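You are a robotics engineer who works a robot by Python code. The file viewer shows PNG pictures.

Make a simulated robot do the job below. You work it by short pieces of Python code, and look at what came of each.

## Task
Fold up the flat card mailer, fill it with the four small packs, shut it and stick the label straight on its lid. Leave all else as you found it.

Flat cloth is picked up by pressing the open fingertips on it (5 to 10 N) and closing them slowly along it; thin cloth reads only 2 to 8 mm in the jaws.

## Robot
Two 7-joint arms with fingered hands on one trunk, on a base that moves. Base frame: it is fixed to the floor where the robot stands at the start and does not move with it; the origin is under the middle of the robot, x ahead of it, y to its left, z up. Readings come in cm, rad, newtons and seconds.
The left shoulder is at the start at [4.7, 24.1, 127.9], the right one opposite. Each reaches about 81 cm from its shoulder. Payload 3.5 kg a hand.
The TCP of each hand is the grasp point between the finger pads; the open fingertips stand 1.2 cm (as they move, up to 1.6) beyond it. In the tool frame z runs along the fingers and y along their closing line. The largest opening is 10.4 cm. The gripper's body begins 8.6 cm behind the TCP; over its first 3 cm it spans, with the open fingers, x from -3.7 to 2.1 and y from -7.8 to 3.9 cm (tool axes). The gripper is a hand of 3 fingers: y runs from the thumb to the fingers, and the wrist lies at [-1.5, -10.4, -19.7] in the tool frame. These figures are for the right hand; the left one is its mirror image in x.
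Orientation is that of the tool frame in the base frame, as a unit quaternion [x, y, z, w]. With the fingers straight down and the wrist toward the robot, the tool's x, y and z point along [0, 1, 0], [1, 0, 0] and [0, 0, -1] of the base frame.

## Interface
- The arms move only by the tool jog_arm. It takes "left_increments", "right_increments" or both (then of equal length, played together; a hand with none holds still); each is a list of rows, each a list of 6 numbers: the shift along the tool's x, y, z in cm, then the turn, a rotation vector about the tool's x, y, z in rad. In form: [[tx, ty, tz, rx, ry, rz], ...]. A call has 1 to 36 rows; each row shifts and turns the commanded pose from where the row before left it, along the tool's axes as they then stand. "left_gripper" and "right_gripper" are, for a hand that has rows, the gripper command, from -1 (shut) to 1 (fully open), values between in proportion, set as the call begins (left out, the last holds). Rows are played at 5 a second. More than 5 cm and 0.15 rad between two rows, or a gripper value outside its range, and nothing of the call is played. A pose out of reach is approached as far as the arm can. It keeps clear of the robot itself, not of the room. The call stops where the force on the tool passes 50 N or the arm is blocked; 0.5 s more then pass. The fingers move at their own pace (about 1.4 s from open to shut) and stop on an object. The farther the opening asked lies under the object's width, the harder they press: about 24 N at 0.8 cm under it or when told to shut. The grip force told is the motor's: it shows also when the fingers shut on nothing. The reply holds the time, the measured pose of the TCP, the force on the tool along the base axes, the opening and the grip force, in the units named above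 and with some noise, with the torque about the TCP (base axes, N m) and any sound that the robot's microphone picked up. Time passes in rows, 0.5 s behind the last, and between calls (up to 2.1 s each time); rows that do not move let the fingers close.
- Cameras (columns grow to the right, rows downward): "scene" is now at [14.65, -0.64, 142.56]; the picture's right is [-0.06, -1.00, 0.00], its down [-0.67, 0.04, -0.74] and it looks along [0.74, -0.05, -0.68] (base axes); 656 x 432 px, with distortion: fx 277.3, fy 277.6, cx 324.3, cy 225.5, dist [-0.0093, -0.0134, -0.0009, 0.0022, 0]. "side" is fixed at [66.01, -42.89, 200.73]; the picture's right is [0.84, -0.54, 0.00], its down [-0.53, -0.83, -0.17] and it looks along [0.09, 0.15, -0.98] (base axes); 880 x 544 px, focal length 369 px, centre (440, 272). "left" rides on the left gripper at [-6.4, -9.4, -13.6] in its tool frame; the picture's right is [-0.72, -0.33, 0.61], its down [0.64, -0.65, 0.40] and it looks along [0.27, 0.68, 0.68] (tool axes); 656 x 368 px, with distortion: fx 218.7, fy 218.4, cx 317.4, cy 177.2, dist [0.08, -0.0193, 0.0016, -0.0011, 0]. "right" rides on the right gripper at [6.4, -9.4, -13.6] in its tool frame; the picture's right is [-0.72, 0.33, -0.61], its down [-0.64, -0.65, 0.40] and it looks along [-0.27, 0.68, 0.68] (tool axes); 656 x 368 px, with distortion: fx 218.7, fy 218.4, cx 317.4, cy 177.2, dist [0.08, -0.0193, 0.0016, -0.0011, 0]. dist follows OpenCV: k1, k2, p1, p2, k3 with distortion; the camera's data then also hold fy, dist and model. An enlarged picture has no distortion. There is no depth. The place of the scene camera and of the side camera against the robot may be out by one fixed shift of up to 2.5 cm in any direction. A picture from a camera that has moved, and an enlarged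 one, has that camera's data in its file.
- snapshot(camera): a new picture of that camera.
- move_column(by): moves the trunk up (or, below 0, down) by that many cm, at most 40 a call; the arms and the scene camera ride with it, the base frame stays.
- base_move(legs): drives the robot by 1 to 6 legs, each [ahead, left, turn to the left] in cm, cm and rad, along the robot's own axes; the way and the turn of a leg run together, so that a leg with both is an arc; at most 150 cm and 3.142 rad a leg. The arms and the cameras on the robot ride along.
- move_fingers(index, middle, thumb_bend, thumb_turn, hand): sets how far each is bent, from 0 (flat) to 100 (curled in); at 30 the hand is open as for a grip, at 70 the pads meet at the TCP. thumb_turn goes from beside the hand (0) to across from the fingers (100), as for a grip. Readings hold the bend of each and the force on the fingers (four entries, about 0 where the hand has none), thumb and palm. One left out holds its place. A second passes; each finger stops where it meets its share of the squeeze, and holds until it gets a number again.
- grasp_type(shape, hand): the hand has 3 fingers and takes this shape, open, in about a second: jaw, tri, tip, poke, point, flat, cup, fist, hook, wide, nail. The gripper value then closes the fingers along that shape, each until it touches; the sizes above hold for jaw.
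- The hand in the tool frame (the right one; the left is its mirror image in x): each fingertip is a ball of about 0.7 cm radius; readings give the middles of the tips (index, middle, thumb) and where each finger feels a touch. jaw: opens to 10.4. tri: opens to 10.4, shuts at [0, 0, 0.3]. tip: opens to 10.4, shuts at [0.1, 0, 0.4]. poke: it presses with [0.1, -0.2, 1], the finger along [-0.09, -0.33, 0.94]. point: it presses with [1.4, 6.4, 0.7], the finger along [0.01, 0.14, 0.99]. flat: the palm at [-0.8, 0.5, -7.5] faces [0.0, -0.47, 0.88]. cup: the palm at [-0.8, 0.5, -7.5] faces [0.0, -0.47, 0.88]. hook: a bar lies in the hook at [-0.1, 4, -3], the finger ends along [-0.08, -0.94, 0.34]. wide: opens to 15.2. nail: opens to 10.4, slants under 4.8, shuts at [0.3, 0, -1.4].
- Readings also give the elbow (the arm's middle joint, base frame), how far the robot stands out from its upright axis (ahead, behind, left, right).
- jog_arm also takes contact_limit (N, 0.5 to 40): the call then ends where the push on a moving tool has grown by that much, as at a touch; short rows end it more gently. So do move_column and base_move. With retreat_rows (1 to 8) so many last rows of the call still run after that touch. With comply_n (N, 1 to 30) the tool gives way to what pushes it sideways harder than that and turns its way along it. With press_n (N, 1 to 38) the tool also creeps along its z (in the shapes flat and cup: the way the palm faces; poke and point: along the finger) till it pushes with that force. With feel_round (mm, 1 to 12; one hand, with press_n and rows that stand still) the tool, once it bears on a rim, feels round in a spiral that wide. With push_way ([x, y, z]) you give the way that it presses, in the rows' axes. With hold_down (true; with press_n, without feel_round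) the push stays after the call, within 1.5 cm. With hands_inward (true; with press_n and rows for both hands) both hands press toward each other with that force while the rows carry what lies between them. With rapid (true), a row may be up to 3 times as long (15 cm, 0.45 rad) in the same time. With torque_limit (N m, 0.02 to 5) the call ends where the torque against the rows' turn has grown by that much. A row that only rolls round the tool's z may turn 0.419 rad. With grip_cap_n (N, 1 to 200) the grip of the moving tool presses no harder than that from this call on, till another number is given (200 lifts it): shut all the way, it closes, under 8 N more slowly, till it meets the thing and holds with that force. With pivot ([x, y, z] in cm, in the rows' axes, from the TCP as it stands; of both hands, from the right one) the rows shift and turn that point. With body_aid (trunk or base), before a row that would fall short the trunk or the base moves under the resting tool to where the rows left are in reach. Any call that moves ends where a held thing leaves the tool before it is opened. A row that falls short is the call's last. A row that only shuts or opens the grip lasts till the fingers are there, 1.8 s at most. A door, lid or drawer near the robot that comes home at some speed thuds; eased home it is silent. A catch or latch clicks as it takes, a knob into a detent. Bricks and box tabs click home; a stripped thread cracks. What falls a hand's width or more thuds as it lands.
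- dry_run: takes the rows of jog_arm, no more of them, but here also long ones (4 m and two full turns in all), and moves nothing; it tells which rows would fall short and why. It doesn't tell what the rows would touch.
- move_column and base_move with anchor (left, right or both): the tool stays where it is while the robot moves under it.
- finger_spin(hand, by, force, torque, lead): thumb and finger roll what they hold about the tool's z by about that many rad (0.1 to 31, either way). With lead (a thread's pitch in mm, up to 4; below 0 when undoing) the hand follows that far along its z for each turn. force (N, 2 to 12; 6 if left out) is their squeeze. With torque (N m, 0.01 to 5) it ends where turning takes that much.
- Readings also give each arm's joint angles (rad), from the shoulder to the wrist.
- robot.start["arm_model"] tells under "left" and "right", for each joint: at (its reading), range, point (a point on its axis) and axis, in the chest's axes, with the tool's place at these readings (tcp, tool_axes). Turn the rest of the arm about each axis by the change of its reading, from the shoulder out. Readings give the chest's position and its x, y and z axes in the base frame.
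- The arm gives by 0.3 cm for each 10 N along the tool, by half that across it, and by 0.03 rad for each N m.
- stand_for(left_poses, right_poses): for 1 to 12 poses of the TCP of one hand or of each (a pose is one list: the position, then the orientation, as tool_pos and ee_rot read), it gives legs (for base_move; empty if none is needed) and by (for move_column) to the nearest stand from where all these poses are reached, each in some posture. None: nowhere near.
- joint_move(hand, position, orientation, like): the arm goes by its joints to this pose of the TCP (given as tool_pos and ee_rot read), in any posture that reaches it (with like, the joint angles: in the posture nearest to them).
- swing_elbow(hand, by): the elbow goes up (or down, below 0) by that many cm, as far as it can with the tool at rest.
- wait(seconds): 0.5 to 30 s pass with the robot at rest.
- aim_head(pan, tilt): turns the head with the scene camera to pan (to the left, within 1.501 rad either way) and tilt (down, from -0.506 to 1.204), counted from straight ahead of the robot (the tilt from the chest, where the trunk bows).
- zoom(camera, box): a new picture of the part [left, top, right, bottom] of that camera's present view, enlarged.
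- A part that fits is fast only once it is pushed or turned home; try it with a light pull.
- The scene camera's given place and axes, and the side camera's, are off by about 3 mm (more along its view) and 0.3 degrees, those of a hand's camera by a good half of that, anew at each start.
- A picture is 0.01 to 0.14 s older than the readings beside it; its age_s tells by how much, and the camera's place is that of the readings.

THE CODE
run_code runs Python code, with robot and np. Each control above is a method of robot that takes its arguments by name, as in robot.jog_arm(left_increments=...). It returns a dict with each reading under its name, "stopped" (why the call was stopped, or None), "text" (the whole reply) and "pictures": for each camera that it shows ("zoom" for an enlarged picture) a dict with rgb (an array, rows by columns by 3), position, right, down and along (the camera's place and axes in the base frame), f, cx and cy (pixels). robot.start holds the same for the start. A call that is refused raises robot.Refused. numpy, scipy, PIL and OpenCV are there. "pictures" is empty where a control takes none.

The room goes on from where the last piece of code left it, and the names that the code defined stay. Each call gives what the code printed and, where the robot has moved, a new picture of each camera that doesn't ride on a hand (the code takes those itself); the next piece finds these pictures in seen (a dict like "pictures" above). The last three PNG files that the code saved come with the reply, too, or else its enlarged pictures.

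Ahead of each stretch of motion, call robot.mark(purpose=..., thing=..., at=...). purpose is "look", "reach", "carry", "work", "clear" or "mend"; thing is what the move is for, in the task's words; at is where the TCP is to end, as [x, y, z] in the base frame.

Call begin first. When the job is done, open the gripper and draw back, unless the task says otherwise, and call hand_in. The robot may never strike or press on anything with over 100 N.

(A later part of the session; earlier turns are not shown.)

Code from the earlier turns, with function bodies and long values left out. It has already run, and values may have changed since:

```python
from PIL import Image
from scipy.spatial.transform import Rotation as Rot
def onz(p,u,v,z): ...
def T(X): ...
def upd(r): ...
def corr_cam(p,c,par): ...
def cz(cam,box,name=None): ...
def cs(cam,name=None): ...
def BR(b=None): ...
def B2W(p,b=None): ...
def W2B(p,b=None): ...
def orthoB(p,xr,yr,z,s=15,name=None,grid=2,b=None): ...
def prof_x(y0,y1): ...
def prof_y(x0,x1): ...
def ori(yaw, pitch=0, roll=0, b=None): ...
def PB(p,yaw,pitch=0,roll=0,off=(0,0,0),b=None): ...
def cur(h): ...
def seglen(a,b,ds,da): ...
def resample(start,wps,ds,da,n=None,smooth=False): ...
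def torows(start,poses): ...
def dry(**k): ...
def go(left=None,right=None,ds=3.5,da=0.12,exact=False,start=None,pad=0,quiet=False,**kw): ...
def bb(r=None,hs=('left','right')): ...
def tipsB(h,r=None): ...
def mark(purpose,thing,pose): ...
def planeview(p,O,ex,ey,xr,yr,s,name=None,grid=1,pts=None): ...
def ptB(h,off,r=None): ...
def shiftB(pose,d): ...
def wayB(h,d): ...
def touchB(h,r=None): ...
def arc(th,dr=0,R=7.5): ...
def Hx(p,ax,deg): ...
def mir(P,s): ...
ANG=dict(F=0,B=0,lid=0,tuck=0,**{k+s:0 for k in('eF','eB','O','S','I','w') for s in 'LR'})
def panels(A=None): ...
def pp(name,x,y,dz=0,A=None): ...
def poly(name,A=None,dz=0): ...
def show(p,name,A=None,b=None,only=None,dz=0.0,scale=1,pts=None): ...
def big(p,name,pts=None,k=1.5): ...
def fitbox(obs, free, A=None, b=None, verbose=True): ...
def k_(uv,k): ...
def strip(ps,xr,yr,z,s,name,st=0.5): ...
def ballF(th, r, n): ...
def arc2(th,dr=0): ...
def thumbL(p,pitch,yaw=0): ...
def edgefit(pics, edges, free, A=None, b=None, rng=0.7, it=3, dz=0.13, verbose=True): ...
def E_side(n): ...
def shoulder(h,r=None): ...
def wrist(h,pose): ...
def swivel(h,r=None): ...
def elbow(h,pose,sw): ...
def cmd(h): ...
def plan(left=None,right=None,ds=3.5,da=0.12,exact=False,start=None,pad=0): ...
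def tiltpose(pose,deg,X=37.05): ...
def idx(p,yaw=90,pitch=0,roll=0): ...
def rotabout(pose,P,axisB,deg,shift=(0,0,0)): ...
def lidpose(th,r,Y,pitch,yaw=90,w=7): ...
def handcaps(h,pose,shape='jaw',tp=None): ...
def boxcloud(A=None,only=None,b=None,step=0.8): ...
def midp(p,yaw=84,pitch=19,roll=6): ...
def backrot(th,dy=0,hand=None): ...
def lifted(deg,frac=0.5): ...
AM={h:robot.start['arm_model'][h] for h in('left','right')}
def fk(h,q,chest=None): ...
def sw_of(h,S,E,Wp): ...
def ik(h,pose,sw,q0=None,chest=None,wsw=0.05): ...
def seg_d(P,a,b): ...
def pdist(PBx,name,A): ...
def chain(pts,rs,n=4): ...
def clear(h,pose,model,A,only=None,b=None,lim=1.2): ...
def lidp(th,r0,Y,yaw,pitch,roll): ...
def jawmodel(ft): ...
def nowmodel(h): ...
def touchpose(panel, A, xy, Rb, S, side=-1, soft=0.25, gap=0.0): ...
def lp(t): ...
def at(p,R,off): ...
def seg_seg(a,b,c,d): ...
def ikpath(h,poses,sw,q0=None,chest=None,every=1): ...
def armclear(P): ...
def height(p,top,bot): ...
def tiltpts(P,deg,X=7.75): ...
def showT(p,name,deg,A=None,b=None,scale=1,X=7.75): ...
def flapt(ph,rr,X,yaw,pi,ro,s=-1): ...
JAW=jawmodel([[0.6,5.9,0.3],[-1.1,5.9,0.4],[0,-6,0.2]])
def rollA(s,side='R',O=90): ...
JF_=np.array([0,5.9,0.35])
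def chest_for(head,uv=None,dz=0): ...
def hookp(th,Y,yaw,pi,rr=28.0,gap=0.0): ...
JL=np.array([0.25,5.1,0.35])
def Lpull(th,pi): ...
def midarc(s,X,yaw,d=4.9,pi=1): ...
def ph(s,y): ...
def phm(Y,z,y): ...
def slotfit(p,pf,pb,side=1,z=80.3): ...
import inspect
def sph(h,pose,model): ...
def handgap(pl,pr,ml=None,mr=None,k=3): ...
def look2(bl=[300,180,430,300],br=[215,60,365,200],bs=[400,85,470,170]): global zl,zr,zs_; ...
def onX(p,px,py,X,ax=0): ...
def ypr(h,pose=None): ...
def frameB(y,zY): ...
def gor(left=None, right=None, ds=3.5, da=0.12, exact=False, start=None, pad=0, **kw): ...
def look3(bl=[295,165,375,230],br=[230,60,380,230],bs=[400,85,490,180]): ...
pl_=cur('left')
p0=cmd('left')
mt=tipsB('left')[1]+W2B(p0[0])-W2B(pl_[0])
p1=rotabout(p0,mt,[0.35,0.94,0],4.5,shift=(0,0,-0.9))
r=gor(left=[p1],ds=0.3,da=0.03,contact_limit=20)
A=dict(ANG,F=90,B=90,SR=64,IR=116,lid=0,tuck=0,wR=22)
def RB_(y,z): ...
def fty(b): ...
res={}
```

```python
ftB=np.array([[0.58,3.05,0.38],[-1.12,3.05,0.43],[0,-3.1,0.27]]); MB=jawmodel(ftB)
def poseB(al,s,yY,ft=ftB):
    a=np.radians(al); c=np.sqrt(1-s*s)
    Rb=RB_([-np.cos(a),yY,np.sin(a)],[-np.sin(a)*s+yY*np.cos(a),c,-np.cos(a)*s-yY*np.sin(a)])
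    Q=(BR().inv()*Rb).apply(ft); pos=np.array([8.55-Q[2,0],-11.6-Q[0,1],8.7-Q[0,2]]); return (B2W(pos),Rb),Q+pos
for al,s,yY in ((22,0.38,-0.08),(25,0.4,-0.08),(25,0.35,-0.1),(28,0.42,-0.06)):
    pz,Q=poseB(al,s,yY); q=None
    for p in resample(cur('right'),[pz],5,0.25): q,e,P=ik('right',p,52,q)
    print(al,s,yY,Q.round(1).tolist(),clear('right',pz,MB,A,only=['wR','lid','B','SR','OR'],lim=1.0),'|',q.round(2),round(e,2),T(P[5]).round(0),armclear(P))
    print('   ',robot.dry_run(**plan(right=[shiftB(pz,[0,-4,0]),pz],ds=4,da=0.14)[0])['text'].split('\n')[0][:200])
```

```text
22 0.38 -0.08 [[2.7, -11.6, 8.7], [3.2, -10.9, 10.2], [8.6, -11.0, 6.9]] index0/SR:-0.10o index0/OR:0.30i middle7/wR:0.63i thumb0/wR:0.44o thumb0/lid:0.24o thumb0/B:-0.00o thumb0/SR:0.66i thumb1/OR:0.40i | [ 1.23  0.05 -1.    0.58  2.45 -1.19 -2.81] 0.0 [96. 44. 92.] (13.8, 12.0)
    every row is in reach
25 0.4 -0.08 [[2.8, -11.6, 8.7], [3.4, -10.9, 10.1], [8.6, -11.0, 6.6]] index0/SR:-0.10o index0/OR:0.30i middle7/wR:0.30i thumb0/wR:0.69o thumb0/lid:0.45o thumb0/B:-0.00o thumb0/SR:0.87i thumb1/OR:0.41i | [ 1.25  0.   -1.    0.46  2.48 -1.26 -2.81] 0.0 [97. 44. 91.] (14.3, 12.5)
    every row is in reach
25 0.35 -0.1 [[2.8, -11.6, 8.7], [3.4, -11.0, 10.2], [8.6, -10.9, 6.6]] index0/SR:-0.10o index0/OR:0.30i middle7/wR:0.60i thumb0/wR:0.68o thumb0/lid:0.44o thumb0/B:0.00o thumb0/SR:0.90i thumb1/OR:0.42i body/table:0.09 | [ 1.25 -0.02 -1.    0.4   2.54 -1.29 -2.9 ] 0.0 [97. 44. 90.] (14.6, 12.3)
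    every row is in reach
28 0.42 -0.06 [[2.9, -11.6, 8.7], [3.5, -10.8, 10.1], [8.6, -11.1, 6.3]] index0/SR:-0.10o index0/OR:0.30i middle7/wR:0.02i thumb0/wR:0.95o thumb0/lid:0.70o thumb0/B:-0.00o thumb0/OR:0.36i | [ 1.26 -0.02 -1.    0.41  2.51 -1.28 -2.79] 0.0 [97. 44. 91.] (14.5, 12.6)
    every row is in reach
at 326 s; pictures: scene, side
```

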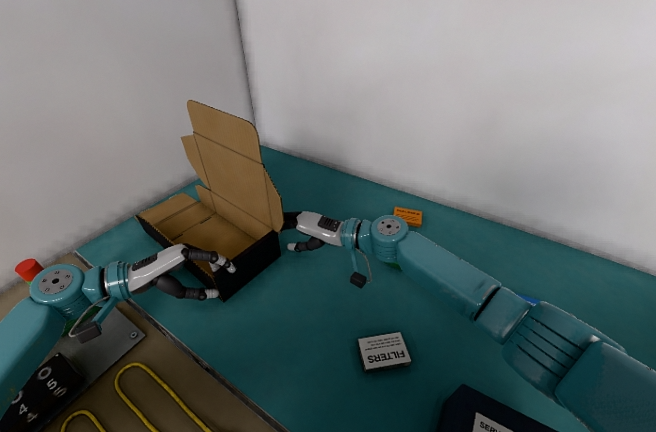

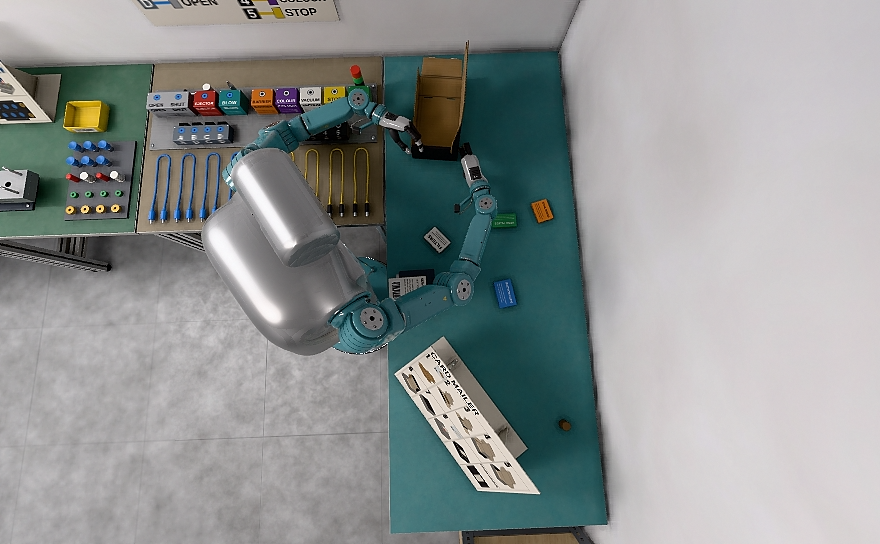

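```python
for g,al,s,yY in ((0.3,16,0.48,-0.07),(0.3,18,0.5,-0.06),(0.5,15,0.52,-0.06),(0.5,17,0.5,-0.06)):
    hw=0.7+2.6*(g+1); ft=np.array([[0.58,hw,0.36],[-1.12,hw,0.42],[0,-hw-0.05,0.25]]); M=jawmodel(ft)
    pz,Q=poseB(al,s,yY,ft); q=None
    for p in resample(cur('right'),[pz],5,0.25): q,e,P=ik('right',p,52,q)
    print(g,al,s,yY,Q.round(1).tolist(),clear('right',pz,M,A,only=['wR','lid','B','SR','OR'],lim=1.2),'|',q.round(2),round(e,2),T(P[5]).round(0),armclear(P),'cam',T(pz[0]+pz[1].apply([6.4,-9.8,-14.2])),handgap(cur('left'),pz,None,M,1))
```

```text
0.3 16 0.48 -0.07 [[0.5, -11.6, 8.7], [0.9, -10.7, 10.1], [8.6, -10.8, 7.0]] index0/SR:-0.10o index0/OR:0.30i middle8/wR:0.94i thumb0/wR:0.42o thumb0/lid:0.21o thumb0/B:0.00o thumb1/SR:0.59i thumb1/OR:0.27i body0/wR:0.36o | [ 1.24  0.07 -1.    0.73  2.24 -1.12 -2.61] 0.0 [95. 45. 95.] (13.5, 12.8) cam [91.78 46.18 86.37] Lindex1/Rindex1:3.45
0.3 18 0.5 -0.06 [[0.6, -11.6, 8.7], [1.0, -10.7, 10.1], [8.6, -10.9, 6.7]] index0/SR:-0.10o index0/OR:0.30i middle8/wR:0.70i thumb0/wR:0.63o thumb0/lid:0.40o thumb0/B:0.00o thumb1/SR:0.67i thumb1/OR:0.27i body0/wR:0.30o | [ 1.25  0.06 -1.    0.7   2.26 -1.14 -2.6 ] 0.0 [95. 45. 95.] (13.7, 12.9) cam [91.71 46.09 86.25] Lindex1/Rindex1:3.52
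0.5 15 0.52 -0.06 [[-0.5, -11.6, 8.7], [-0.2, -10.7, 10.1], [8.6, -10.8, 6.8]] index0/SR:-0.10o index0/OR:0.30i thumb0/wR:0.52o thumb0/lid:0.30o thumb0/B:0.00o thumb1/SR:0.51i thumb1/OR:0.18i body0/wR:0.01o | [ 1.25  0.07 -1.    0.77  2.18 -1.11 -2.53] 0.0 [94. 45. 96.] (13.5, 13.0) cam [91.32 46.21 87.24] Lindex1/Rindex0:2.51
0.5 17 0.5 -0.06 [[-0.4, -11.6, 8.7], [-0.1, -10.7, 10.1], [8.6, -10.9, 6.5]] index0/SR:-0.10o index0/OR:0.30i thumb0/wR:0.77o thumb0/lid:0.52o thumb0/B:-0.00o thumb1/SR:0.63i thumb1/OR:0.18i body0/wR:0.29o | [ 1.24  0.07 -1.    0.74  2.24 -1.11 -2.58] 0.0 [95. 45. 95.] (13.6, 12.7) cam [91.22 46.16 86.35] Lindex1/Rindex0:2.57
at 326 s; pictures: none, as the robot has not moved
```

```python
gB=0.3; hw=0.7+2.6*(gB+1); ftB=np.array([[0.58,hw,0.36],[-1.12,hw,0.42],[0,-hw-0.05,0.25]]); MB=jawmodel(ftB)
pz,Q=poseB(18,0.44,-0.07,ftB); print(Q.round(2),W2B(pz[0]))
pc=cur('right'); dR=(pc[1].inv()*pz[1]).as_rotvec()
def mixR(f): return pc[1]*Rot.from_rotvec(f*dR)
w1=shiftB(pc,[1.0,-0.6,0.6]); w2=(B2W([10.8,-16.5,4.2]),mixR(0.15)); w3=(B2W([7.6,-18.2,4.8]),mixR(0.62)); w4=shiftB(pz,[0.8,-4.6,-0.9]); w5=shiftB(pz,[0.6,-2.0,0.55]); w6=shiftB(pz,[0.5,0,0.5])
wps=[w1,w2,w3,w4,w5,w6]
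for q in resample(pc,wps,1.2,0.1): print(W2B(q[0]),clear('right',q,MB,A,only=['wR','lid','B','SR','OR'],lim=0.9),'cam z',round(W2B(q[0]+q[1].apply([6.4,-9.8,-14.2]))[2],1))
ikpath('right',resample(pc,wps,5,0.3),52)
dry(right=wps,ds=2.2,da=0.11)
```

```text
[[  0.6  -11.6    8.7 ]
 [  1.01 -10.8   10.14]
 [  8.55 -10.87   6.71]] [  4.68 -11.38   8.09]
[ 10.78 -13.1    3.43] index2/wR:0.82o index2/lid:0.80o index0/B:0.71o index2/OR:0.90i thumb/table:-0.29 cam z 7.4
[ 10.86 -14.18   3.71] index0/B:0.60o index2/SR:0.86o index1/OR:0.49i thumb/table:-0.05 cam z 7.1
[ 10.83 -15.33   3.95] index0/B:0.68o index0/OR:0.36o thumb/table:0.17 cam z 6.8
[ 10.8  -16.48   4.2 ] thumb/table:0.40 cam z 6.4
[ 10.27 -16.78   4.3 ]  cam z 5.7
[  9.73 -17.07   4.4 ]  cam z 5.0
[  9.19 -17.35   4.5 ] middle4/wR:0.59o cam z 4.4
[  8.65 -17.64   4.6 ] middle4/wR:0.84o cam z 3.9
[  8.12 -17.93   4.7 ]  cam z 3.4
[  7.58 -18.18   4.82]  cam z 3.0
[  7.14 -17.72   5.32]  cam z 3.1
[  6.7  -17.26   5.81]  cam z 3.3
[  6.26 -16.8    6.31]  cam z 3.6
[  5.82 -16.34   6.81]  cam z 3.9
[  5.46 -15.74   7.32]  cam z 4.4
[  5.38 -14.71   7.89]  cam z 5.0
[  5.3  -13.69   8.47] thumb0/OR:0.85o cam z 5.6
[  5.24 -12.56   8.62] index0/SR:0.85o index0/OR:0.86o thumb0/B:0.59o thumb0/SR:0.76i thumb0/OR:0.41i cam z 5.7
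[  5.18 -11.38   8.59] index0/SR:0.40o index0/OR:0.77i middle8/wR:0.47i thumb0/wR:0.68o thumb0/lid:0.56o thumb0/B:0.50o thumb1/OR:0.76i body0/wR:0.67o cam z 5.7
0 q [ 1.01  0.34 -0.92  1.13  2.18 -0.64 -1.58] err 0.0 sw 52 elbT [84. 11. 94.] wrT [95. 36. 91.] board/disp (9.8, 8.9)
1 q [ 0.99  0.35 -0.92  1.15  2.26 -0.74 -1.9 ] err 0.0 sw 52 elbT [84. 10. 94.] wrT [95. 36. 91.] board/disp (9.7, 8.6)
2 q [ 0.98  0.35 -0.92  1.15  2.29 -0.86 -2.17] err 0.0 sw 52 elbT [84. 10. 94.] wrT [95. 36. 90.] board/disp (9.6, 8.5)
3 q [ 1.04  0.3  -0.94  1.08  2.28 -0.97 -2.4 ] err 0.0 sw 52 elbT [84. 12. 95.] wrT [95. 38. 92.] board/disp (10.4, 9.4)
4 q [ 1.12  0.24 -0.96  0.99  2.26 -1.08 -2.6 ] err 0.0 sw 52 elbT [84. 15. 96.] wrT [95. 40. 93.] board/disp (11.3, 10.6)
5 q [ 1.24  0.08 -0.99  0.71  2.31 -1.13 -2.67] err 0.0 sw 52 elbT [83. 20. 99.] wrT [96. 44. 95.] board/disp (13.5, 12.6)
15 rows: every row is in reach
right fingertips at the last pose, as now bent (base frame): [[100.4, 9.0, 89.0], [101.2, 9.2, 90.3], [104.0, 6.8, 88.1]]
at 326 s; pictures: scene, side
```

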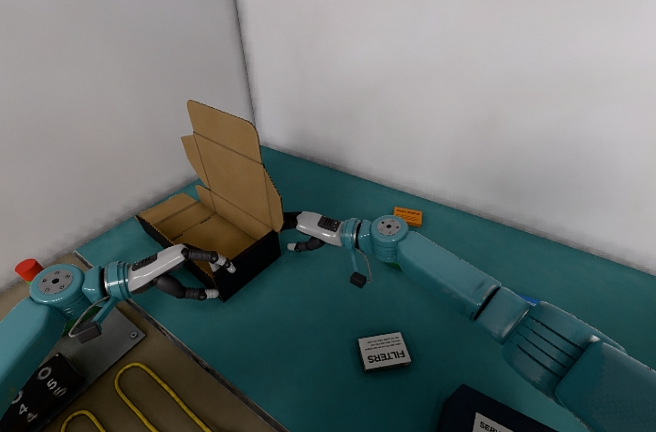

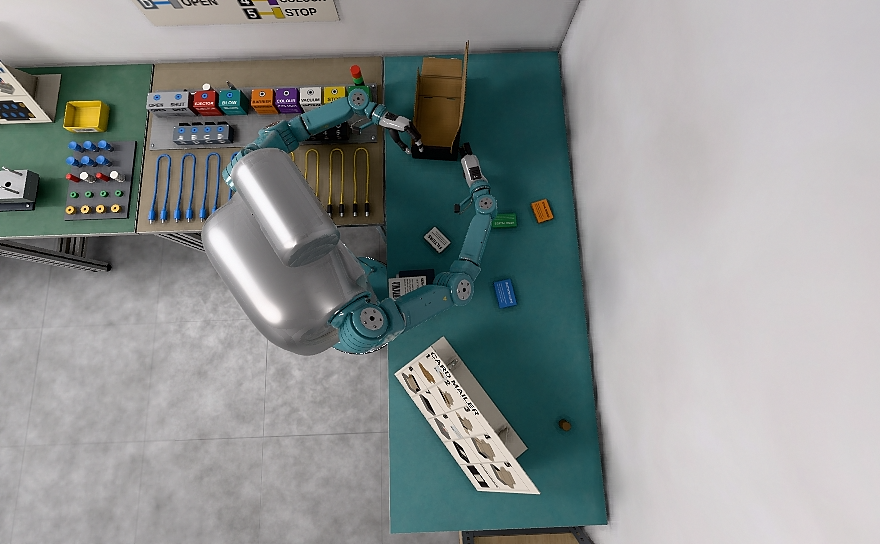

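```python
w1=shiftB(pc,[1.2,-0.5,1.6]); w2=(B2W([11.3,-17.2,5.3]),mixR(0.15)); w3=(B2W([7.8,-19.2,5.9]),mixR(0.62)); w4=shiftB(pz,[0.8,-4.8,-0.4]); w5=shiftB(pz,[0.6,-2.0,0.55]); w6=shiftB(pz,[0.5,0,0.45])
wps=[w1,w2,w3,w4,w5,w6]
print([clear('right',q,MB,A,only=['wR','lid','B','SR','OR'],lim=0.7) for q in resample(pc,wps,1.2,0.1)])
mark('reach','mailer right wall top',w6)
r=gor(right=wps,ds=2.0,da=0.11,right_gripper=gB,grip_cap_n=200)
print(tipsB('left'),tipsB('right'),touchB('right'))
look2([295,165,375,230],[200,60,400,260],[400,85,490,180])
```

```text
['index2/wR:0.59o index2/lid:0.59o index0/B:0.50o thumb/table:0.10', '', '', '', '', '', '', '', '', '', '', '', '', '', '', '', '', '', 'thumb0/B:0.59o thumb0/OR:0.41i', 'index0/SR:0.35o middle8/wR:0.49i thumb0/lid:0.58o thumb0/B:0.50o body0/wR:0.69o']
t 330.1 stopped: None
  >> right joints allow a turn about the tool's z of: [2.967, -1.047]
  L B [ -6.86 -11.64   5.26] F [-4.21 -1.74 18.  ] w 4.0 g 17.8 ff [20.0, 13.1, 0.0, 0.0, 2.6, 0.1] elbT [28.97 63.06 92.15]
  R B [  5.3  -11.48   8.56] F [-0.03  0.36  0.2 ] w 6.84 g 0.0 ff [0.0, 0.0, 0.0, 0.0, 0.0, 0.0] elbT [81.59 20.59 98.52]
[[ -4.14 -12.69   7.4 ]
 [ -6.79 -10.55   4.89]
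 [ -8.35 -11.83   3.92]] [[  1.13 -11.69   9.11]
 [  1.58 -10.97  10.58]
 [  9.13 -10.95   7.23]] []
at 330 s; pictures: scene, side, a.png, b.png, c.png
```

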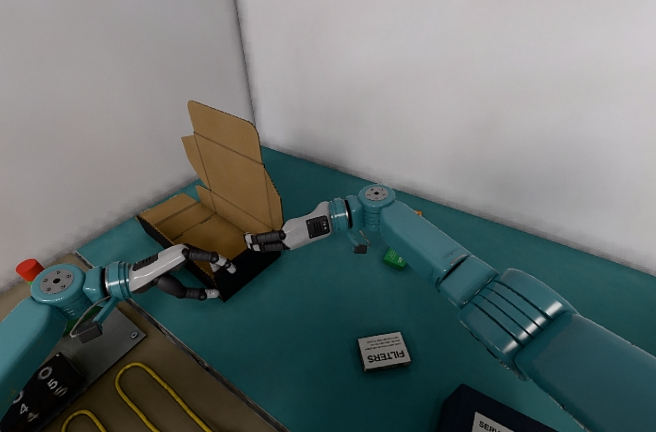

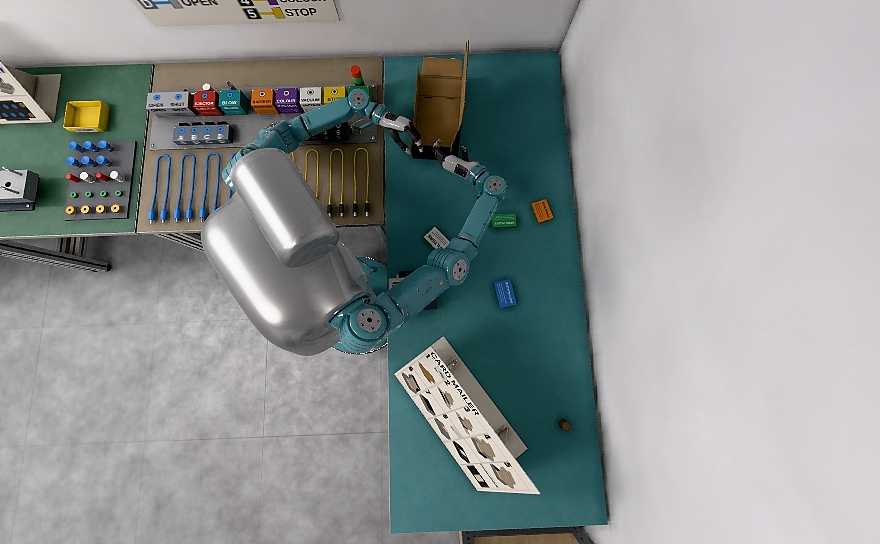

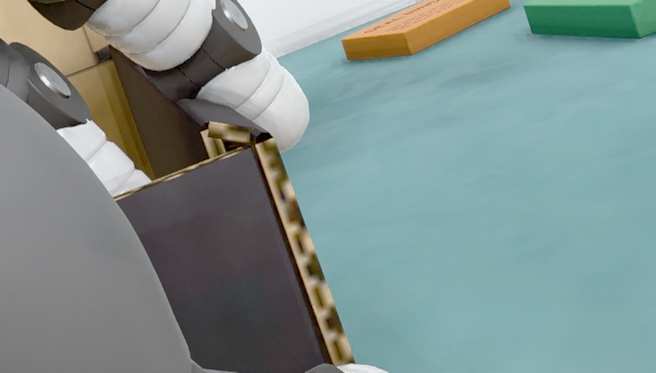

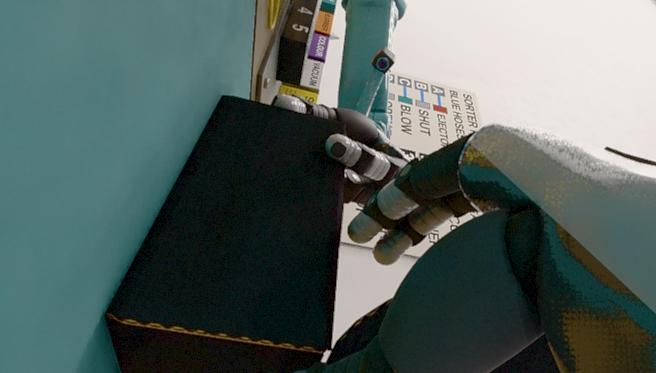

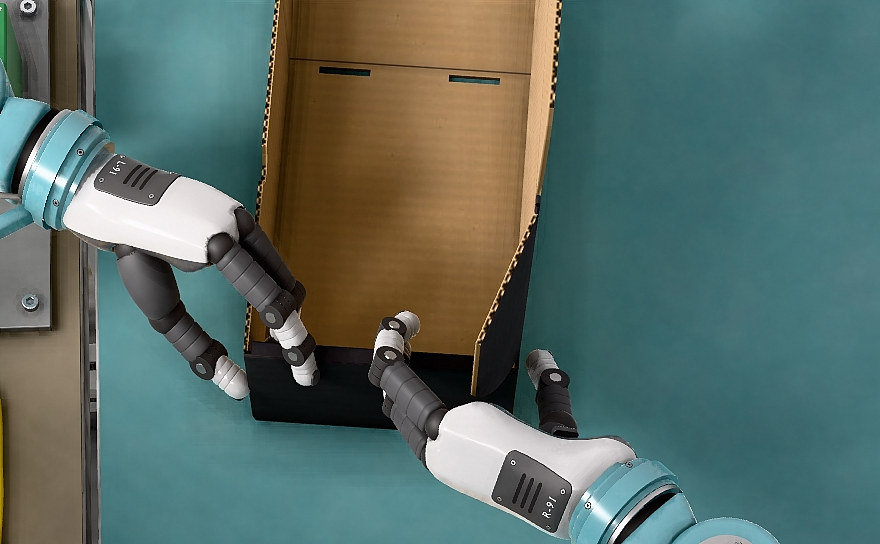

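```python
p0=cmd('right'); p1=shiftB(p0,[-0.45,0.18,-0.15]); p2=shiftB(p1,[0,0,-2.4])
mark('work','mailer right wall tabs',shiftB(p1,[0,0,-0.6]))
r=gor(right=[p1,p2],ds=0.45,contact_limit=32)
print(tipsB('left'),tipsB('right'),touchB('right'),r['right_fingertips'])
look2([295,165,375,230],[200,60,400,260],[400,85,490,180])
```

```text
t 332.0 stopped: None
  >> right joints allow a turn about the tool's z of: [2.618, -0.698]
  L B [ -6.87 -11.64   5.23] F [-3.43 -0.63 18.  ] w 4.02 g 20.0 ff [21.2, 15.8, 0.0, 0.0, 2.4, 0.1] elbT [29.   62.49 91.85]
  R B [  4.88 -11.03   7.02] F [ 4.12  2.68 21.2 ] w 6.95 g 6.3 ff [20.5, 0.0, 0.1, 0.0, 0.5, 0.0] elbT [81.06 21.81 99.08]
[[ -4.12 -12.75   7.45]
 [ -6.8  -10.55   4.86]
 [ -8.37 -11.82   3.89]] [[  0.54 -11.13   8.34]
 [  1.2  -10.53   9.27]
 [  8.84 -10.4    5.54]] [array([  0.56, -11.42,   7.99]), None, array([  8.19, -10.5 ,   5.46])] [[0.05, 4.53, 0.33], [-1.19, 4.16, 0.37], [-0.04, -4.26, 0.3]]
at 332 s; pictures: scene, side, a.png, b.png, c.png
```

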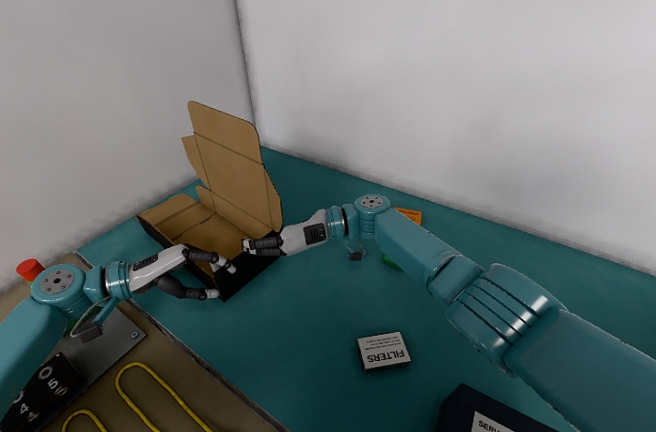

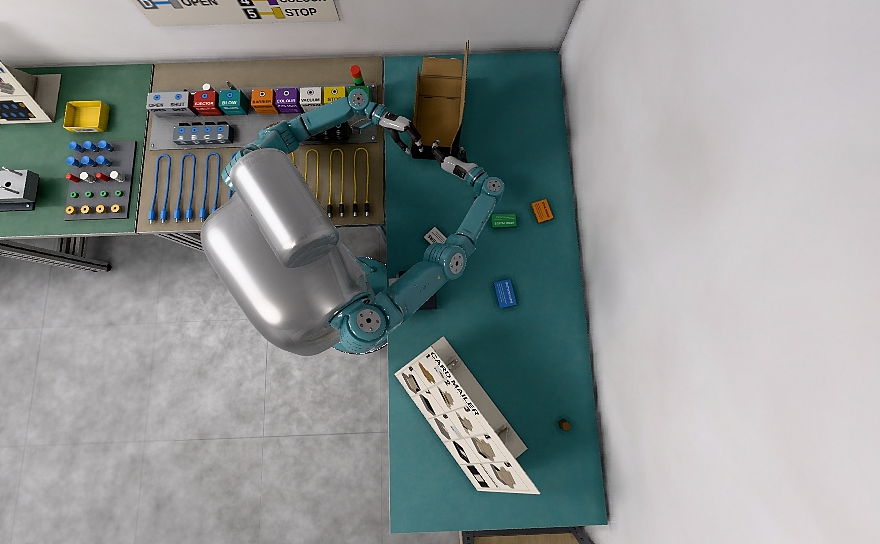

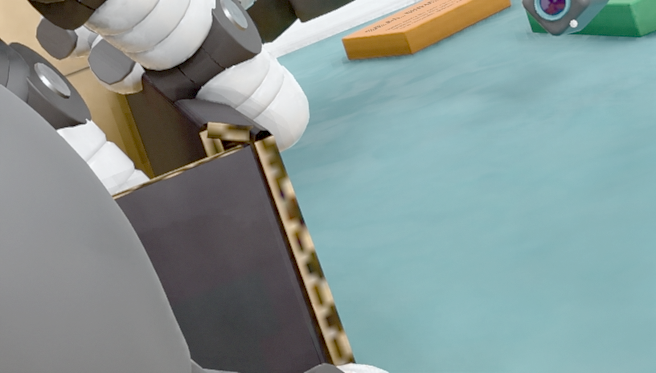

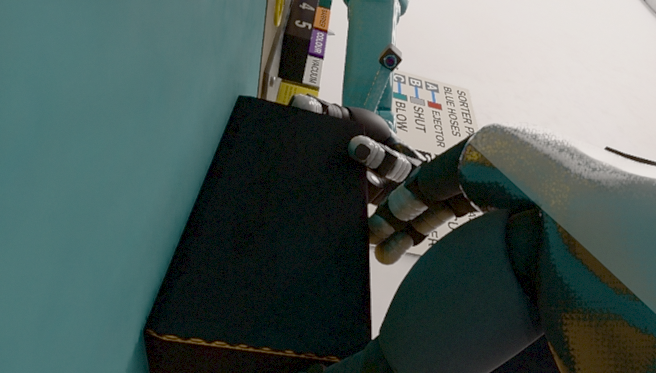

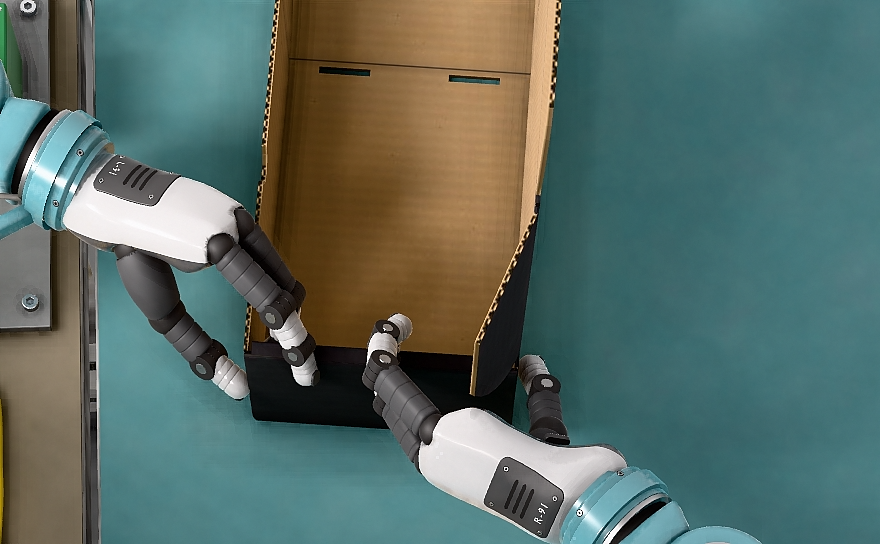

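```python
pc=cur('right'); print('cam',T(pc[0]+pc[1].apply([6.4,-9.8,-14.2])),'wrist',T(pc[0]+pc[1].apply([-1.5,-10.4,-19.7])),ypr('right'))
zl=cz('left',[310,175,345,205]); Image.fromarray(np.asarray(zl['rgb']).astype(np.uint8)).point(lambda v:255*(v/255)**0.55).save('a.png')
z3=cz('side',[420,92,460,104]); Image.fromarray(np.asarray(z3['rgb']).astype(np.uint8)).save('c.png')
z6=cz('left',[280,120,400,200]); Image.fromarray(np.asarray(z6['rgb']).astype(np.uint8)).point(lambda v:255*(v/255)**0.55).save('b.png')
```

```text
cam [91.82 46.59 83.71] wrist [95.5  44.77 92.44] {'x': array([-0.26, -0.43, -0.86]), 'y': array([-0.94, -0.08,  0.33]), 'z': array([-0.21,  0.9 , -0.38])}
at 332 s; pictures: a.png, c.png, b.png
```

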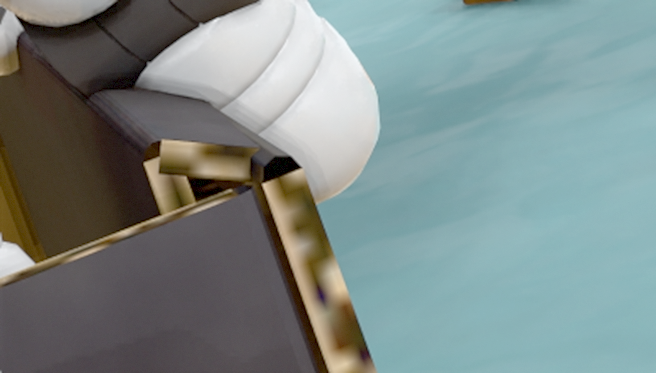

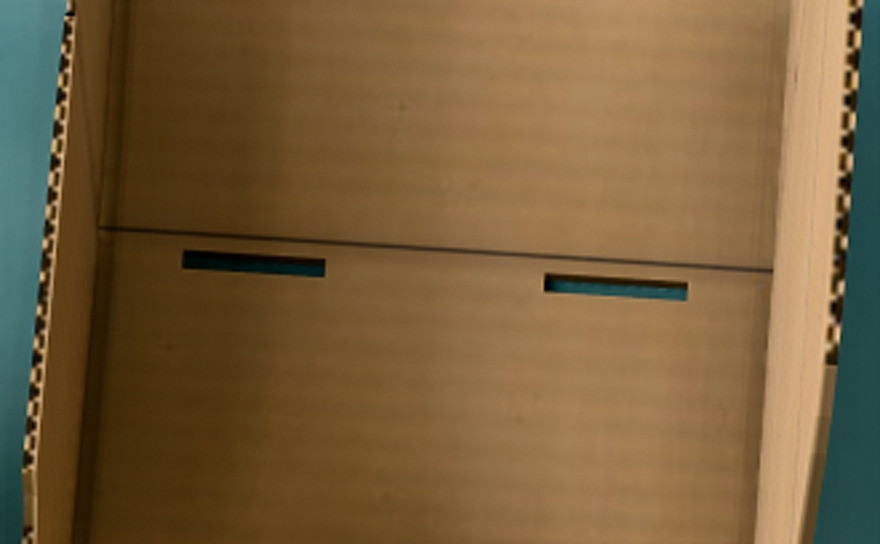

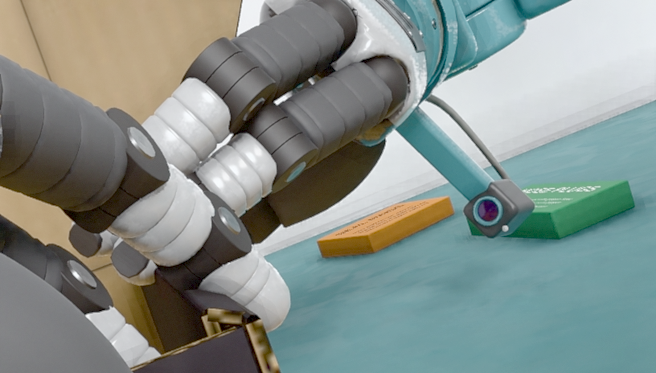

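```python
BOX=slotfit(z3,(254,263.5),(616,287))
a=onX(zl,253,148,-7.5); b=onX(zl,161,140,-7.45); print(a.round(2),b.round(2),np.degrees(np.arctan2(b[2]-a[2],b[1]-a[1])))
for n,px,X in (('outer top out',(303,168),-7.8),('outer top in',(262,183),-7.8),('outer low out',(374,372),-7.8),('inner top in',(143,163),-7.45),('inner top out',(180,152),-7.45),('inner low in',(160,213),-7.45),('inner low out',(196,202),-7.45),('front top',(0,287),-7.8),('front top2',(248,190),-7.8),('ear out',(255,195),-7.7),('ear out low',(321,372),-7.7),('inner back top',(18,40),7.45),('inner back low',(45,258),7.3)):
    print(n,onX(zl,*px,X).round(2))
for px in ((545,273),(544,291),(688,282),(687,300),(545,256),(688,265)): print(px,W2B(onz(z3,*px,80.3)).round(2))
```

```text
len 8.1 u,v,a [78.69 73.58] -4.2
[ -7.5  -11.93   7.63] [ -7.45 -11.42   7.87] 25.3453956945702
outer top out [ -7.8  -12.14   7.47]
outer top in [ -7.8  -11.87   7.47]
outer low out [ -7.8  -12.13   6.12]
inner top in [ -7.45 -11.27   7.78]
inner top out [ -7.45 -11.51   7.76]
inner low in [ -7.45 -11.27   7.45]
inner low out [ -7.45 -11.5    7.43]
front top [ -7.8  -10.19   7.46]
front top2 [ -7.8  -11.78   7.46]
ear out [ -7.7  -11.82   7.4 ]
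ear out low [ -7.7  -11.84   6.22]
inner back top [  7.45 -11.8    6.83]
inner back low [  7.3  -11.22   4.35]
(545, 273) [ 2.45 11.66  0.3 ]
(544, 291) [ 2.45 11.22  0.3 ]
(688, 282) [ 5.64 11.67  0.3 ]
(687, 300) [ 5.65 11.22  0.3 ]
(545, 256) [ 2.42 12.08  0.3 ]
(688, 265) [ 5.62 12.09  0.3 ]
at 332 s; pictures: none, as the robot has not moved
```

```python
p0=cmd('right'); it=tipsB('right')[0]+W2B(p0[0])-W2B(cur('right')[0])
p1=rotabout(p0,it,[-0.9,-0.3,0],3.0,shift=(0,-0.12,0))
print(T(p1[0]+p1[1].apply([6.4,-9.8,-14.2])),T(p0[0]+p0[1].apply([6.4,-9.8,-14.2])))
mark('work','mailer right wall tabs',cur('right'))
r=gor(right=[p1],ds=0.3,da=0.02,pad=2,press_n=28,hold_down=True,push_way=wayB('right',[0,0,-1]))
print(tipsB('right'),touchB('right'))
if 'click' not in r['text']:
    r=upd(robot.move_fingers(index=41,hand='left')); bb(r)
print(tipsB('left'),tipsB('right'),touchB('right'))
look2([295,165,375,230],[200,60,400,260],[400,85,490,180])
```

```text
[91.72 46.13 83.53] [91.67 46.45 82.59]
t 333.5 stopped: None
  >> right joints allow a turn about the tool's z of: [2.793, -0.873]
  L B [ -7.03 -11.59   5.21] F [-2.36 -1.03 16.9 ] w 4.05 g 21.1 ff [22.0, 17.2, 0.0, 0.0, 2.7, 0.1] elbT [29.28 62.72 91.81]
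  R B [  4.73 -11.27   6.71] F [ 4.31  4.25 25.6 ] w 6.82 g 0.5 ff [27.0, 0.0, 0.0, 0.0, 0.4, 0.1] elbT [80.86 22.09 99.2 ]
[[  0.35 -11.21   8.33]
 [  1.19 -10.56   9.05]
 [  8.44 -10.68   5.38]] [array([  0.23, -11.5 ,   8.18]), None, None]
t 334.4 stopped: None
  >> heard: click, click
  L B [ -7.05 -11.63   4.49] F [-0.25  2.32  2.9 ] w 6.0 g 10.3 ff [8.7, 9.3, 0.0, 0.1, 2.4, 0.0] elbT [29.28 62.72 91.81]
  R B [  4.78 -11.12   6.52] F [ 4.25  3.83 26.4 ] w 6.79 g 1.2 ff [28.2, 0.1, 0.0, 0.1, 0.2, 0.0] elbT [80.92 22.27 99.11]
[[ -2.93 -12.58   8.02]
 [ -6.98 -10.54   4.11]
 [ -8.55 -11.66   3.16]] [[  0.27 -11.19   8.18]
 [  1.24 -10.42   8.87]
 [  8.5  -10.62   4.98]] [array([  0.33, -11.37,   7.96]), None, array([  7.74, -10.65,   5.04])]
at 334 s; pictures: scene, side, a.png, b.png, c.png
```

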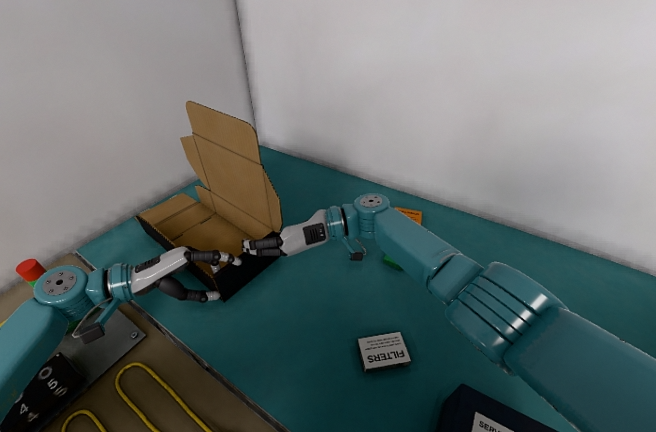

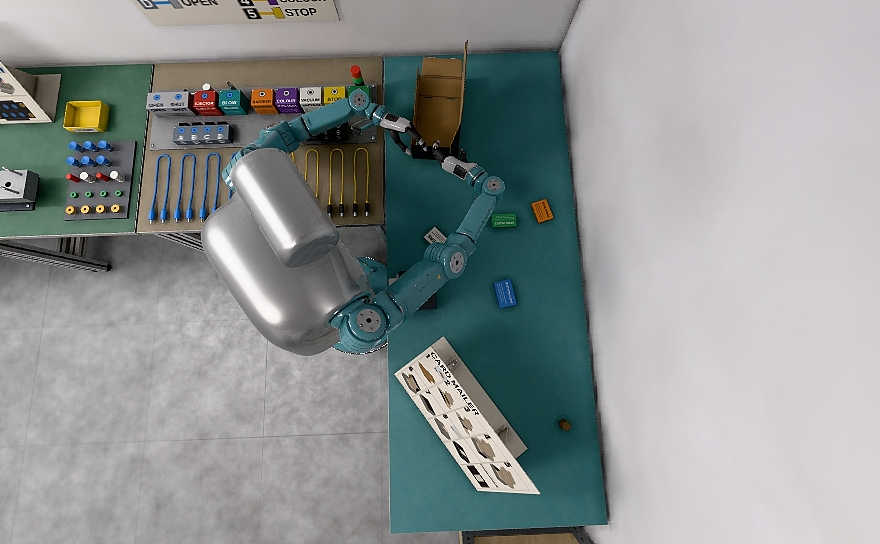

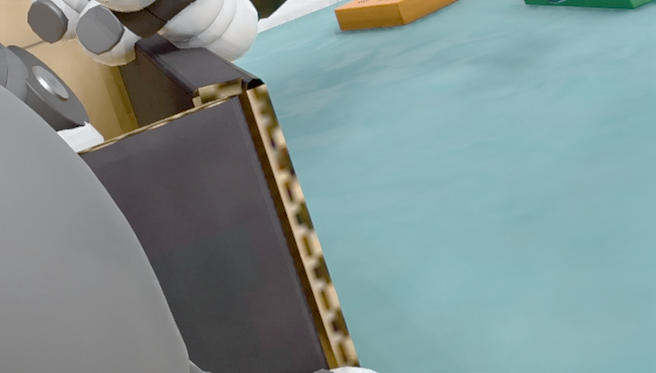

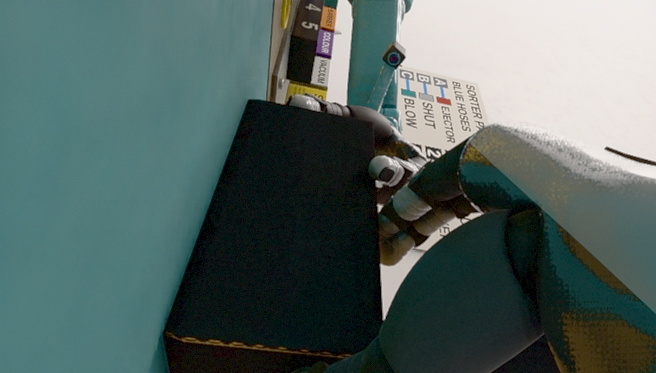

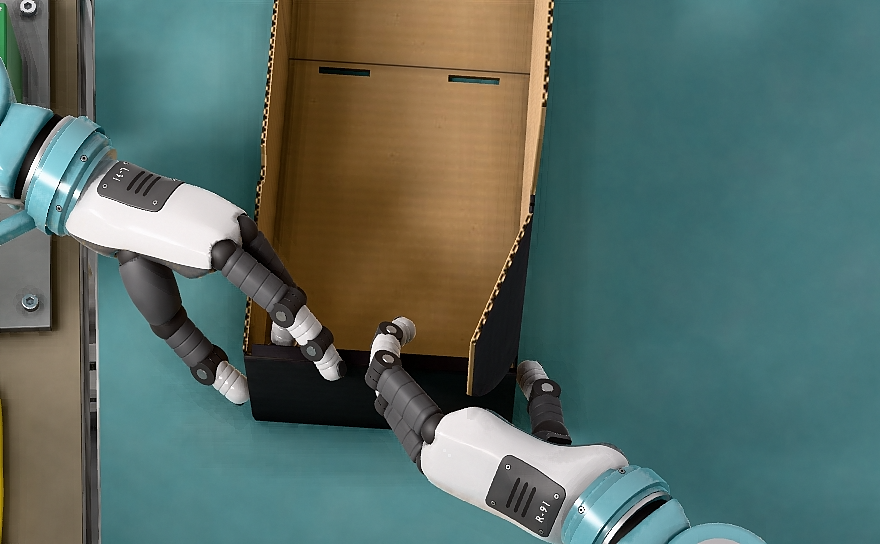

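```python
ANG.update(F=90,B=90,lid=0,tuck=0,SR=90,IR=90,OR=90,wR=22)
BOX1=dict(BOX)
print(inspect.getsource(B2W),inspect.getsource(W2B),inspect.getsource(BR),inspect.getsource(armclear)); print(JF_,JL,{k:v.shape for k,v in JAW.items()})
def chk(h,p,sws=(50,70)):
    o=[]
    for sw in sws:
        q=None
        for x in resample(cur(h),[p],8,0.4): q,e,P=ik(h,x,sw,q)
        o.append(f"sw{sw} e{e:.1f} q4 {q[3]:.2f} q5 {q[4]:.2f} q6 {q[5]:.2f} q7 {q[6]:.2f} elb{T(P[3]).round(0)} wr{T(P[5]).round(0)}"+(f" {armclear(P)}" if h=='right' else ''))
    return '\n      '.join(o)
for u,v,a in ((84,55,42),(84,56,36)):
    BOX=dict(u=u,v=v,a=np.radians(a)); print('BOX',u,v,a,'flap corners',T(B2W([[-7.1,27.9,0],[7.1,27.9,0],[-7.8,-12.2,0],[7.8,-12.2,0]]))[:,:2].round(1).tolist())
    pR=PB([-1,-11.75,3.3],93,0,-12); print(' R pinch',chk('right',pR))
    print(' R tilt',chk('right',rotabout(pR,[7.8,0,0],[0,1,0],16)))
    print(' R top',chk('right',PB([-5,11.7,8.9],45,10)))
    print(' L backear',chk('left',PB([9.5,17.5,5],-70,0,0,off=(0,5.9,0.3))))
    print(' L frontear',chk('left',PB([-9.5,17,5],-70,0,0,off=(0,5.9,0.3))))
    print(' L scoop',chk('left',PB([-6,18.5,1.5],-85,0,45,off=(0,5.9,0.3))))
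    print(' L roll',chk('left',PB([0,10.5,9.4],-90,45,0)))
    print(' L pinch',chk('left',PB([1,11.75,3],-90,0,0)))
BOX=dict(BOX1)
```

```text
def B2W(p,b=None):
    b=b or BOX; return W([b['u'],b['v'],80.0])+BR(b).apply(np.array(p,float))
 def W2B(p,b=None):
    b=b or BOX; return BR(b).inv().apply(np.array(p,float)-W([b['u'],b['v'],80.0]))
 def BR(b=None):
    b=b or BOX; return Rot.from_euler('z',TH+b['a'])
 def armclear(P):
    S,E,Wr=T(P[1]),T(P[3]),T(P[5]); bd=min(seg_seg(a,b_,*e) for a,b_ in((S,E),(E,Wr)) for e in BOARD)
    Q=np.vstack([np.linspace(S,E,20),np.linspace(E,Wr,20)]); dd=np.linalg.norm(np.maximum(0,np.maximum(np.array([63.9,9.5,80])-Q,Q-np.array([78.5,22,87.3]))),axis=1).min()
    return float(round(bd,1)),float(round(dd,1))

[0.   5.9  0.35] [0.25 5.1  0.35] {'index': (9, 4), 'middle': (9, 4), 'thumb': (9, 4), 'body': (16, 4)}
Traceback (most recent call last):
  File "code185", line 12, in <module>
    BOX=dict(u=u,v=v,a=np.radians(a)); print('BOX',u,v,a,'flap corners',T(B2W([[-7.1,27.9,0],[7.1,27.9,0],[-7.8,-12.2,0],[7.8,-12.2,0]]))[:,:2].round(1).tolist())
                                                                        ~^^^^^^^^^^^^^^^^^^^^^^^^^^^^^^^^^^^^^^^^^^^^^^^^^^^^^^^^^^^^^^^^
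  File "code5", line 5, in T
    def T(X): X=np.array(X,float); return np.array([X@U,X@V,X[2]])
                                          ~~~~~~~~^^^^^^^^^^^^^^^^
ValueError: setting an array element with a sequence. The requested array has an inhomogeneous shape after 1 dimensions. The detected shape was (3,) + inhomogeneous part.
at 334 s; pictures: none, as the robot has not moved
```

```python
BOX=dict(BOX1)
def TB(P,b=None): return np.array([T(x) for x in B2W(np.atleast_2d(P),b)])
for u,v,a in ((84,55,42),(84,56,36)):
    BOX=dict(u=u,v=v,a=np.radians(a)); print('BOX',u,v,a,'flap corners',TB([[-7.1,27.9,0],[7.1,27.9,0],[-7.8,-12.2,0],[7.8,-12.2,0]])[:,:2].round(1).tolist())
    pR=PB([-1,-11.75,3.3],93,0,-12); print(' R pinch',chk('right',pR))
    print(' R tilt',chk('right',rotabout(pR,[7.8,0,0],[0,1,0],16)))
    print(' R top',chk('right',PB([-5,11.7,8.9],45,10)))
    print(' L backear',chk('left',PB([9.5,17.5,5],-70,0,0,off=(0,5.9,0.3))))
    print(' L frontear',chk('left',PB([-9.5,17,5],-70,0,0,off=(0,5.9,0.3))))
    print(' L scoop',chk('left',PB([-6,18.5,1.5],-85,0,45,off=(0,5.9,0.3))))
    print(' L roll',chk('left',PB([0,10.5,9.4],-90,45,0)))
    print(' L pinch',chk('left',PB([1,11.75,3],-90,0,0)))
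BOX=dict(BOX1)
print(np.round(AM['left']['range'],2).tolist(), swivel('left'),swivel('right'), ypr('right',PB([-1,-11.75,3.3],93,0,-12)), ypr('left',PB([-6,18.5,1.5],-85,0,45)))
```

```text
BOX 84 55 42 flap corners [[60.1, 71.0], [70.6, 80.5], [86.4, 40.7], [98.0, 51.2]]
 R pinch sw50 e0.0 q4 1.32 q5 1.36 q6 -1.33 q7 -1.14 elb[87. 11. 98.] wr[ 97.  36. 103.] (9.0, 13.4)
      sw70 e0.0 q4 1.32 q5 1.63 q6 -1.11 q7 -1.12 elb[ 89.   9. 103.] wr[ 97.  36. 103.] (8.0, 18.1)
 R tilt sw50 e0.0 q4 0.80 q5 1.52 q6 -1.55 q7 -1.22 elb[ 86.  17. 103.] wr[102.  41. 105.] (12.2, 17.9)
      sw70 e0.0 q4 0.80 q5 1.84 q6 -1.41 q7 -1.24 elb[ 88.  17. 106.] wr[102.  41. 105.] (11.9, 20.5)
 R top sw50 e0.0 q4 1.55 q5 0.62 q6 -1.19 q7 0.43 elb[81. 21. 98.] wr[ 73.  47. 107.] (14.3, 11.0)
      sw70 e0.0 q4 1.55 q5 0.76 q6 -1.03 q7 0.65 elb[ 84.  21. 103.] wr[ 73.  47. 107.] (13.9, 17.1)
 L backear sw50 e0.0 q4 0.91 q5 1.43 q6 -1.39 q7 -1.04 elb[ 43.  67. 102.] wr[ 66.  83. 105.]
      sw70 e0.0 q4 0.91 q5 1.74 q6 -1.23 q7 -1.04 elb[ 42.  69. 105.] wr[ 66.  83. 105.]
 L frontear sw50 e0.0 q4 2.00 q5 1.34 q6 -1.48 q7 -0.57 elb[27. 64. 94.] wr[ 52.  70. 105.]
      sw70 e0.0 q4 2.00 q5 1.51 q6 -1.18 q7 -0.52 elb[ 24.  68. 101.] wr[ 52.  70. 105.]
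 L scoop sw50 e0.0 q4 2.12 q5 1.03 q6 -0.93 q7 -1.33 elb[20. 58. 91.] wr[46. 66. 97.]
      sw70 e0.0 q4 2.12 q5 1.02 q6 -0.66 q7 -1.10 elb[19. 63. 97.] wr[46. 66. 97.]
 L roll sw50 e0.0 q4 1.06 q5 2.23 q6 -1.31 q7 -1.49 elb[40. 65. 97.] wr[64. 80. 96.]
      sw70 e0.0 q4 1.06 q5 2.57 q6 -1.19 q7 -1.63 elb[ 39.  68. 100.] wr[64. 80. 96.]
 L pinch sw50 e0.0 q4 1.17 q5 1.43 q6 -1.44 q7 -1.05 elb[45. 65. 99.] wr[ 71.  73. 103.]
      sw70 e0.0 q4 1.17 q5 1.72 q6 -1.24 q7 -1.05 elb[ 44.  67. 103.] wr[ 71.  73. 103.]
BOX 84 56 36 flap corners [[61.9, 74.4], [73.3, 82.7], [84.9, 41.5], [97.5, 50.7]]
 R pinch sw50 e0.0 q4 1.41 q5 1.28 q6 -1.29 q7 -0.97 elb[86. 10. 97.] wr[ 95.  36. 103.] (8.7, 12.7)
      sw70 e0.0 q4 1.41 q5 1.53 q6 -1.06 q7 -0.93 elb[ 89.   9. 102.] wr[ 95.  36. 103.] (7.6, 17.9)
 R tilt sw50 e0.0 q4 0.97 q5 1.49 q6 -1.48 q7 -1.05 elb[ 87.  16. 102.] wr[100.  40. 105.] (11.3, 16.7)
      sw70 e0.0 q4 0.97 q5 1.80 q6 -1.32 q7 -1.06 elb[ 88.  15. 105.] wr[100.  40. 105.] (10.9, 20.0)
 R top sw50 e0.0 q4 1.44 q5 0.54 q6 -1.19 q7 0.52 elb[80. 23. 99.] wr[ 72.  49. 107.] (15.0, 11.6)
      sw70 e0.0 q4 1.44 q5 0.70 q6 -1.05 q7 0.74 elb[ 83.  23. 104.] wr[ 72.  49. 107.] (14.7, 17.1)
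 L backear sw50 e0.3 q4 0.20 q5 1.70 q6 -1.38 q7 -1.48 elb[ 51.  64. 109.] wr[ 68.  86. 105.]
      sw70 e0.3 q4 0.20 q5 2.84 q6 -1.30 q7 -1.55 elb[ 51.  64. 109.] wr[ 68.  86. 105.]
 L frontear sw50 e0.0 q4 1.80 q5 1.43 q6 -1.52 q7 -0.77 elb[29. 66. 96.] wr[ 54.  75. 105.]
      sw70 e0.0 q4 1.79 q5 1.63 q6 -1.24 q7 -0.76 elb[ 26.  69. 102.] wr[ 54.  75. 105.]
 L scoop sw50 e0.0 q4 1.93 q5 1.25 q6 -0.97 q7 -1.57 elb[23. 60. 91.] wr[48. 71. 97.]
      sw70 e0.0 q4 1.93 q5 1.36 q6 -0.68 q7 -1.46 elb[21. 64. 97.] wr[48. 71. 97.]
 L roll sw50 e0.0 q4 0.66 q5 2.25 q6 -1.55 q7 -1.65 elb[ 45.  65. 100.] wr[67. 83. 96.]
      sw70 e0.0 q4 0.66 q5 2.59 q6 -1.47 q7 -1.73 elb[ 45.  66. 102.] wr[67. 83. 96.]
 L pinch sw50 e0.0 q4 0.92 q5 1.48 q6 -1.49 q7 -1.26 elb[ 47.  64. 101.] wr[ 73.  75. 103.]
      sw70 e0.0 q4 0.92 q5 1.79 q6 -1.33 q7 -1.27 elb[ 47.  66. 104.] wr[ 73.  75. 103.]
[[-1.15, 2.97], [-0.4, 2.57], [-2.57, 2.57], [0.03, 2.51], [-2.86, 2.86], [-2.01, 2.01], [-3.0, 3.0]] 52.348664489444005 40.22837605010635 {'x': array([-0.98, -0.05, -0.21]), 'y': array([-0.05,  1.  ,  0.  ]), 'z': array([ 0.21,  0.01, -0.98])} {'x': array([0.7 , 0.06, 0.71]), 'y': array([ 0.09, -1.  ,  0.  ]), 'z': array([ 0.7 ,  0.06, -0.71])}
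at 334 s; pictures: none, as the robot has not moved
```

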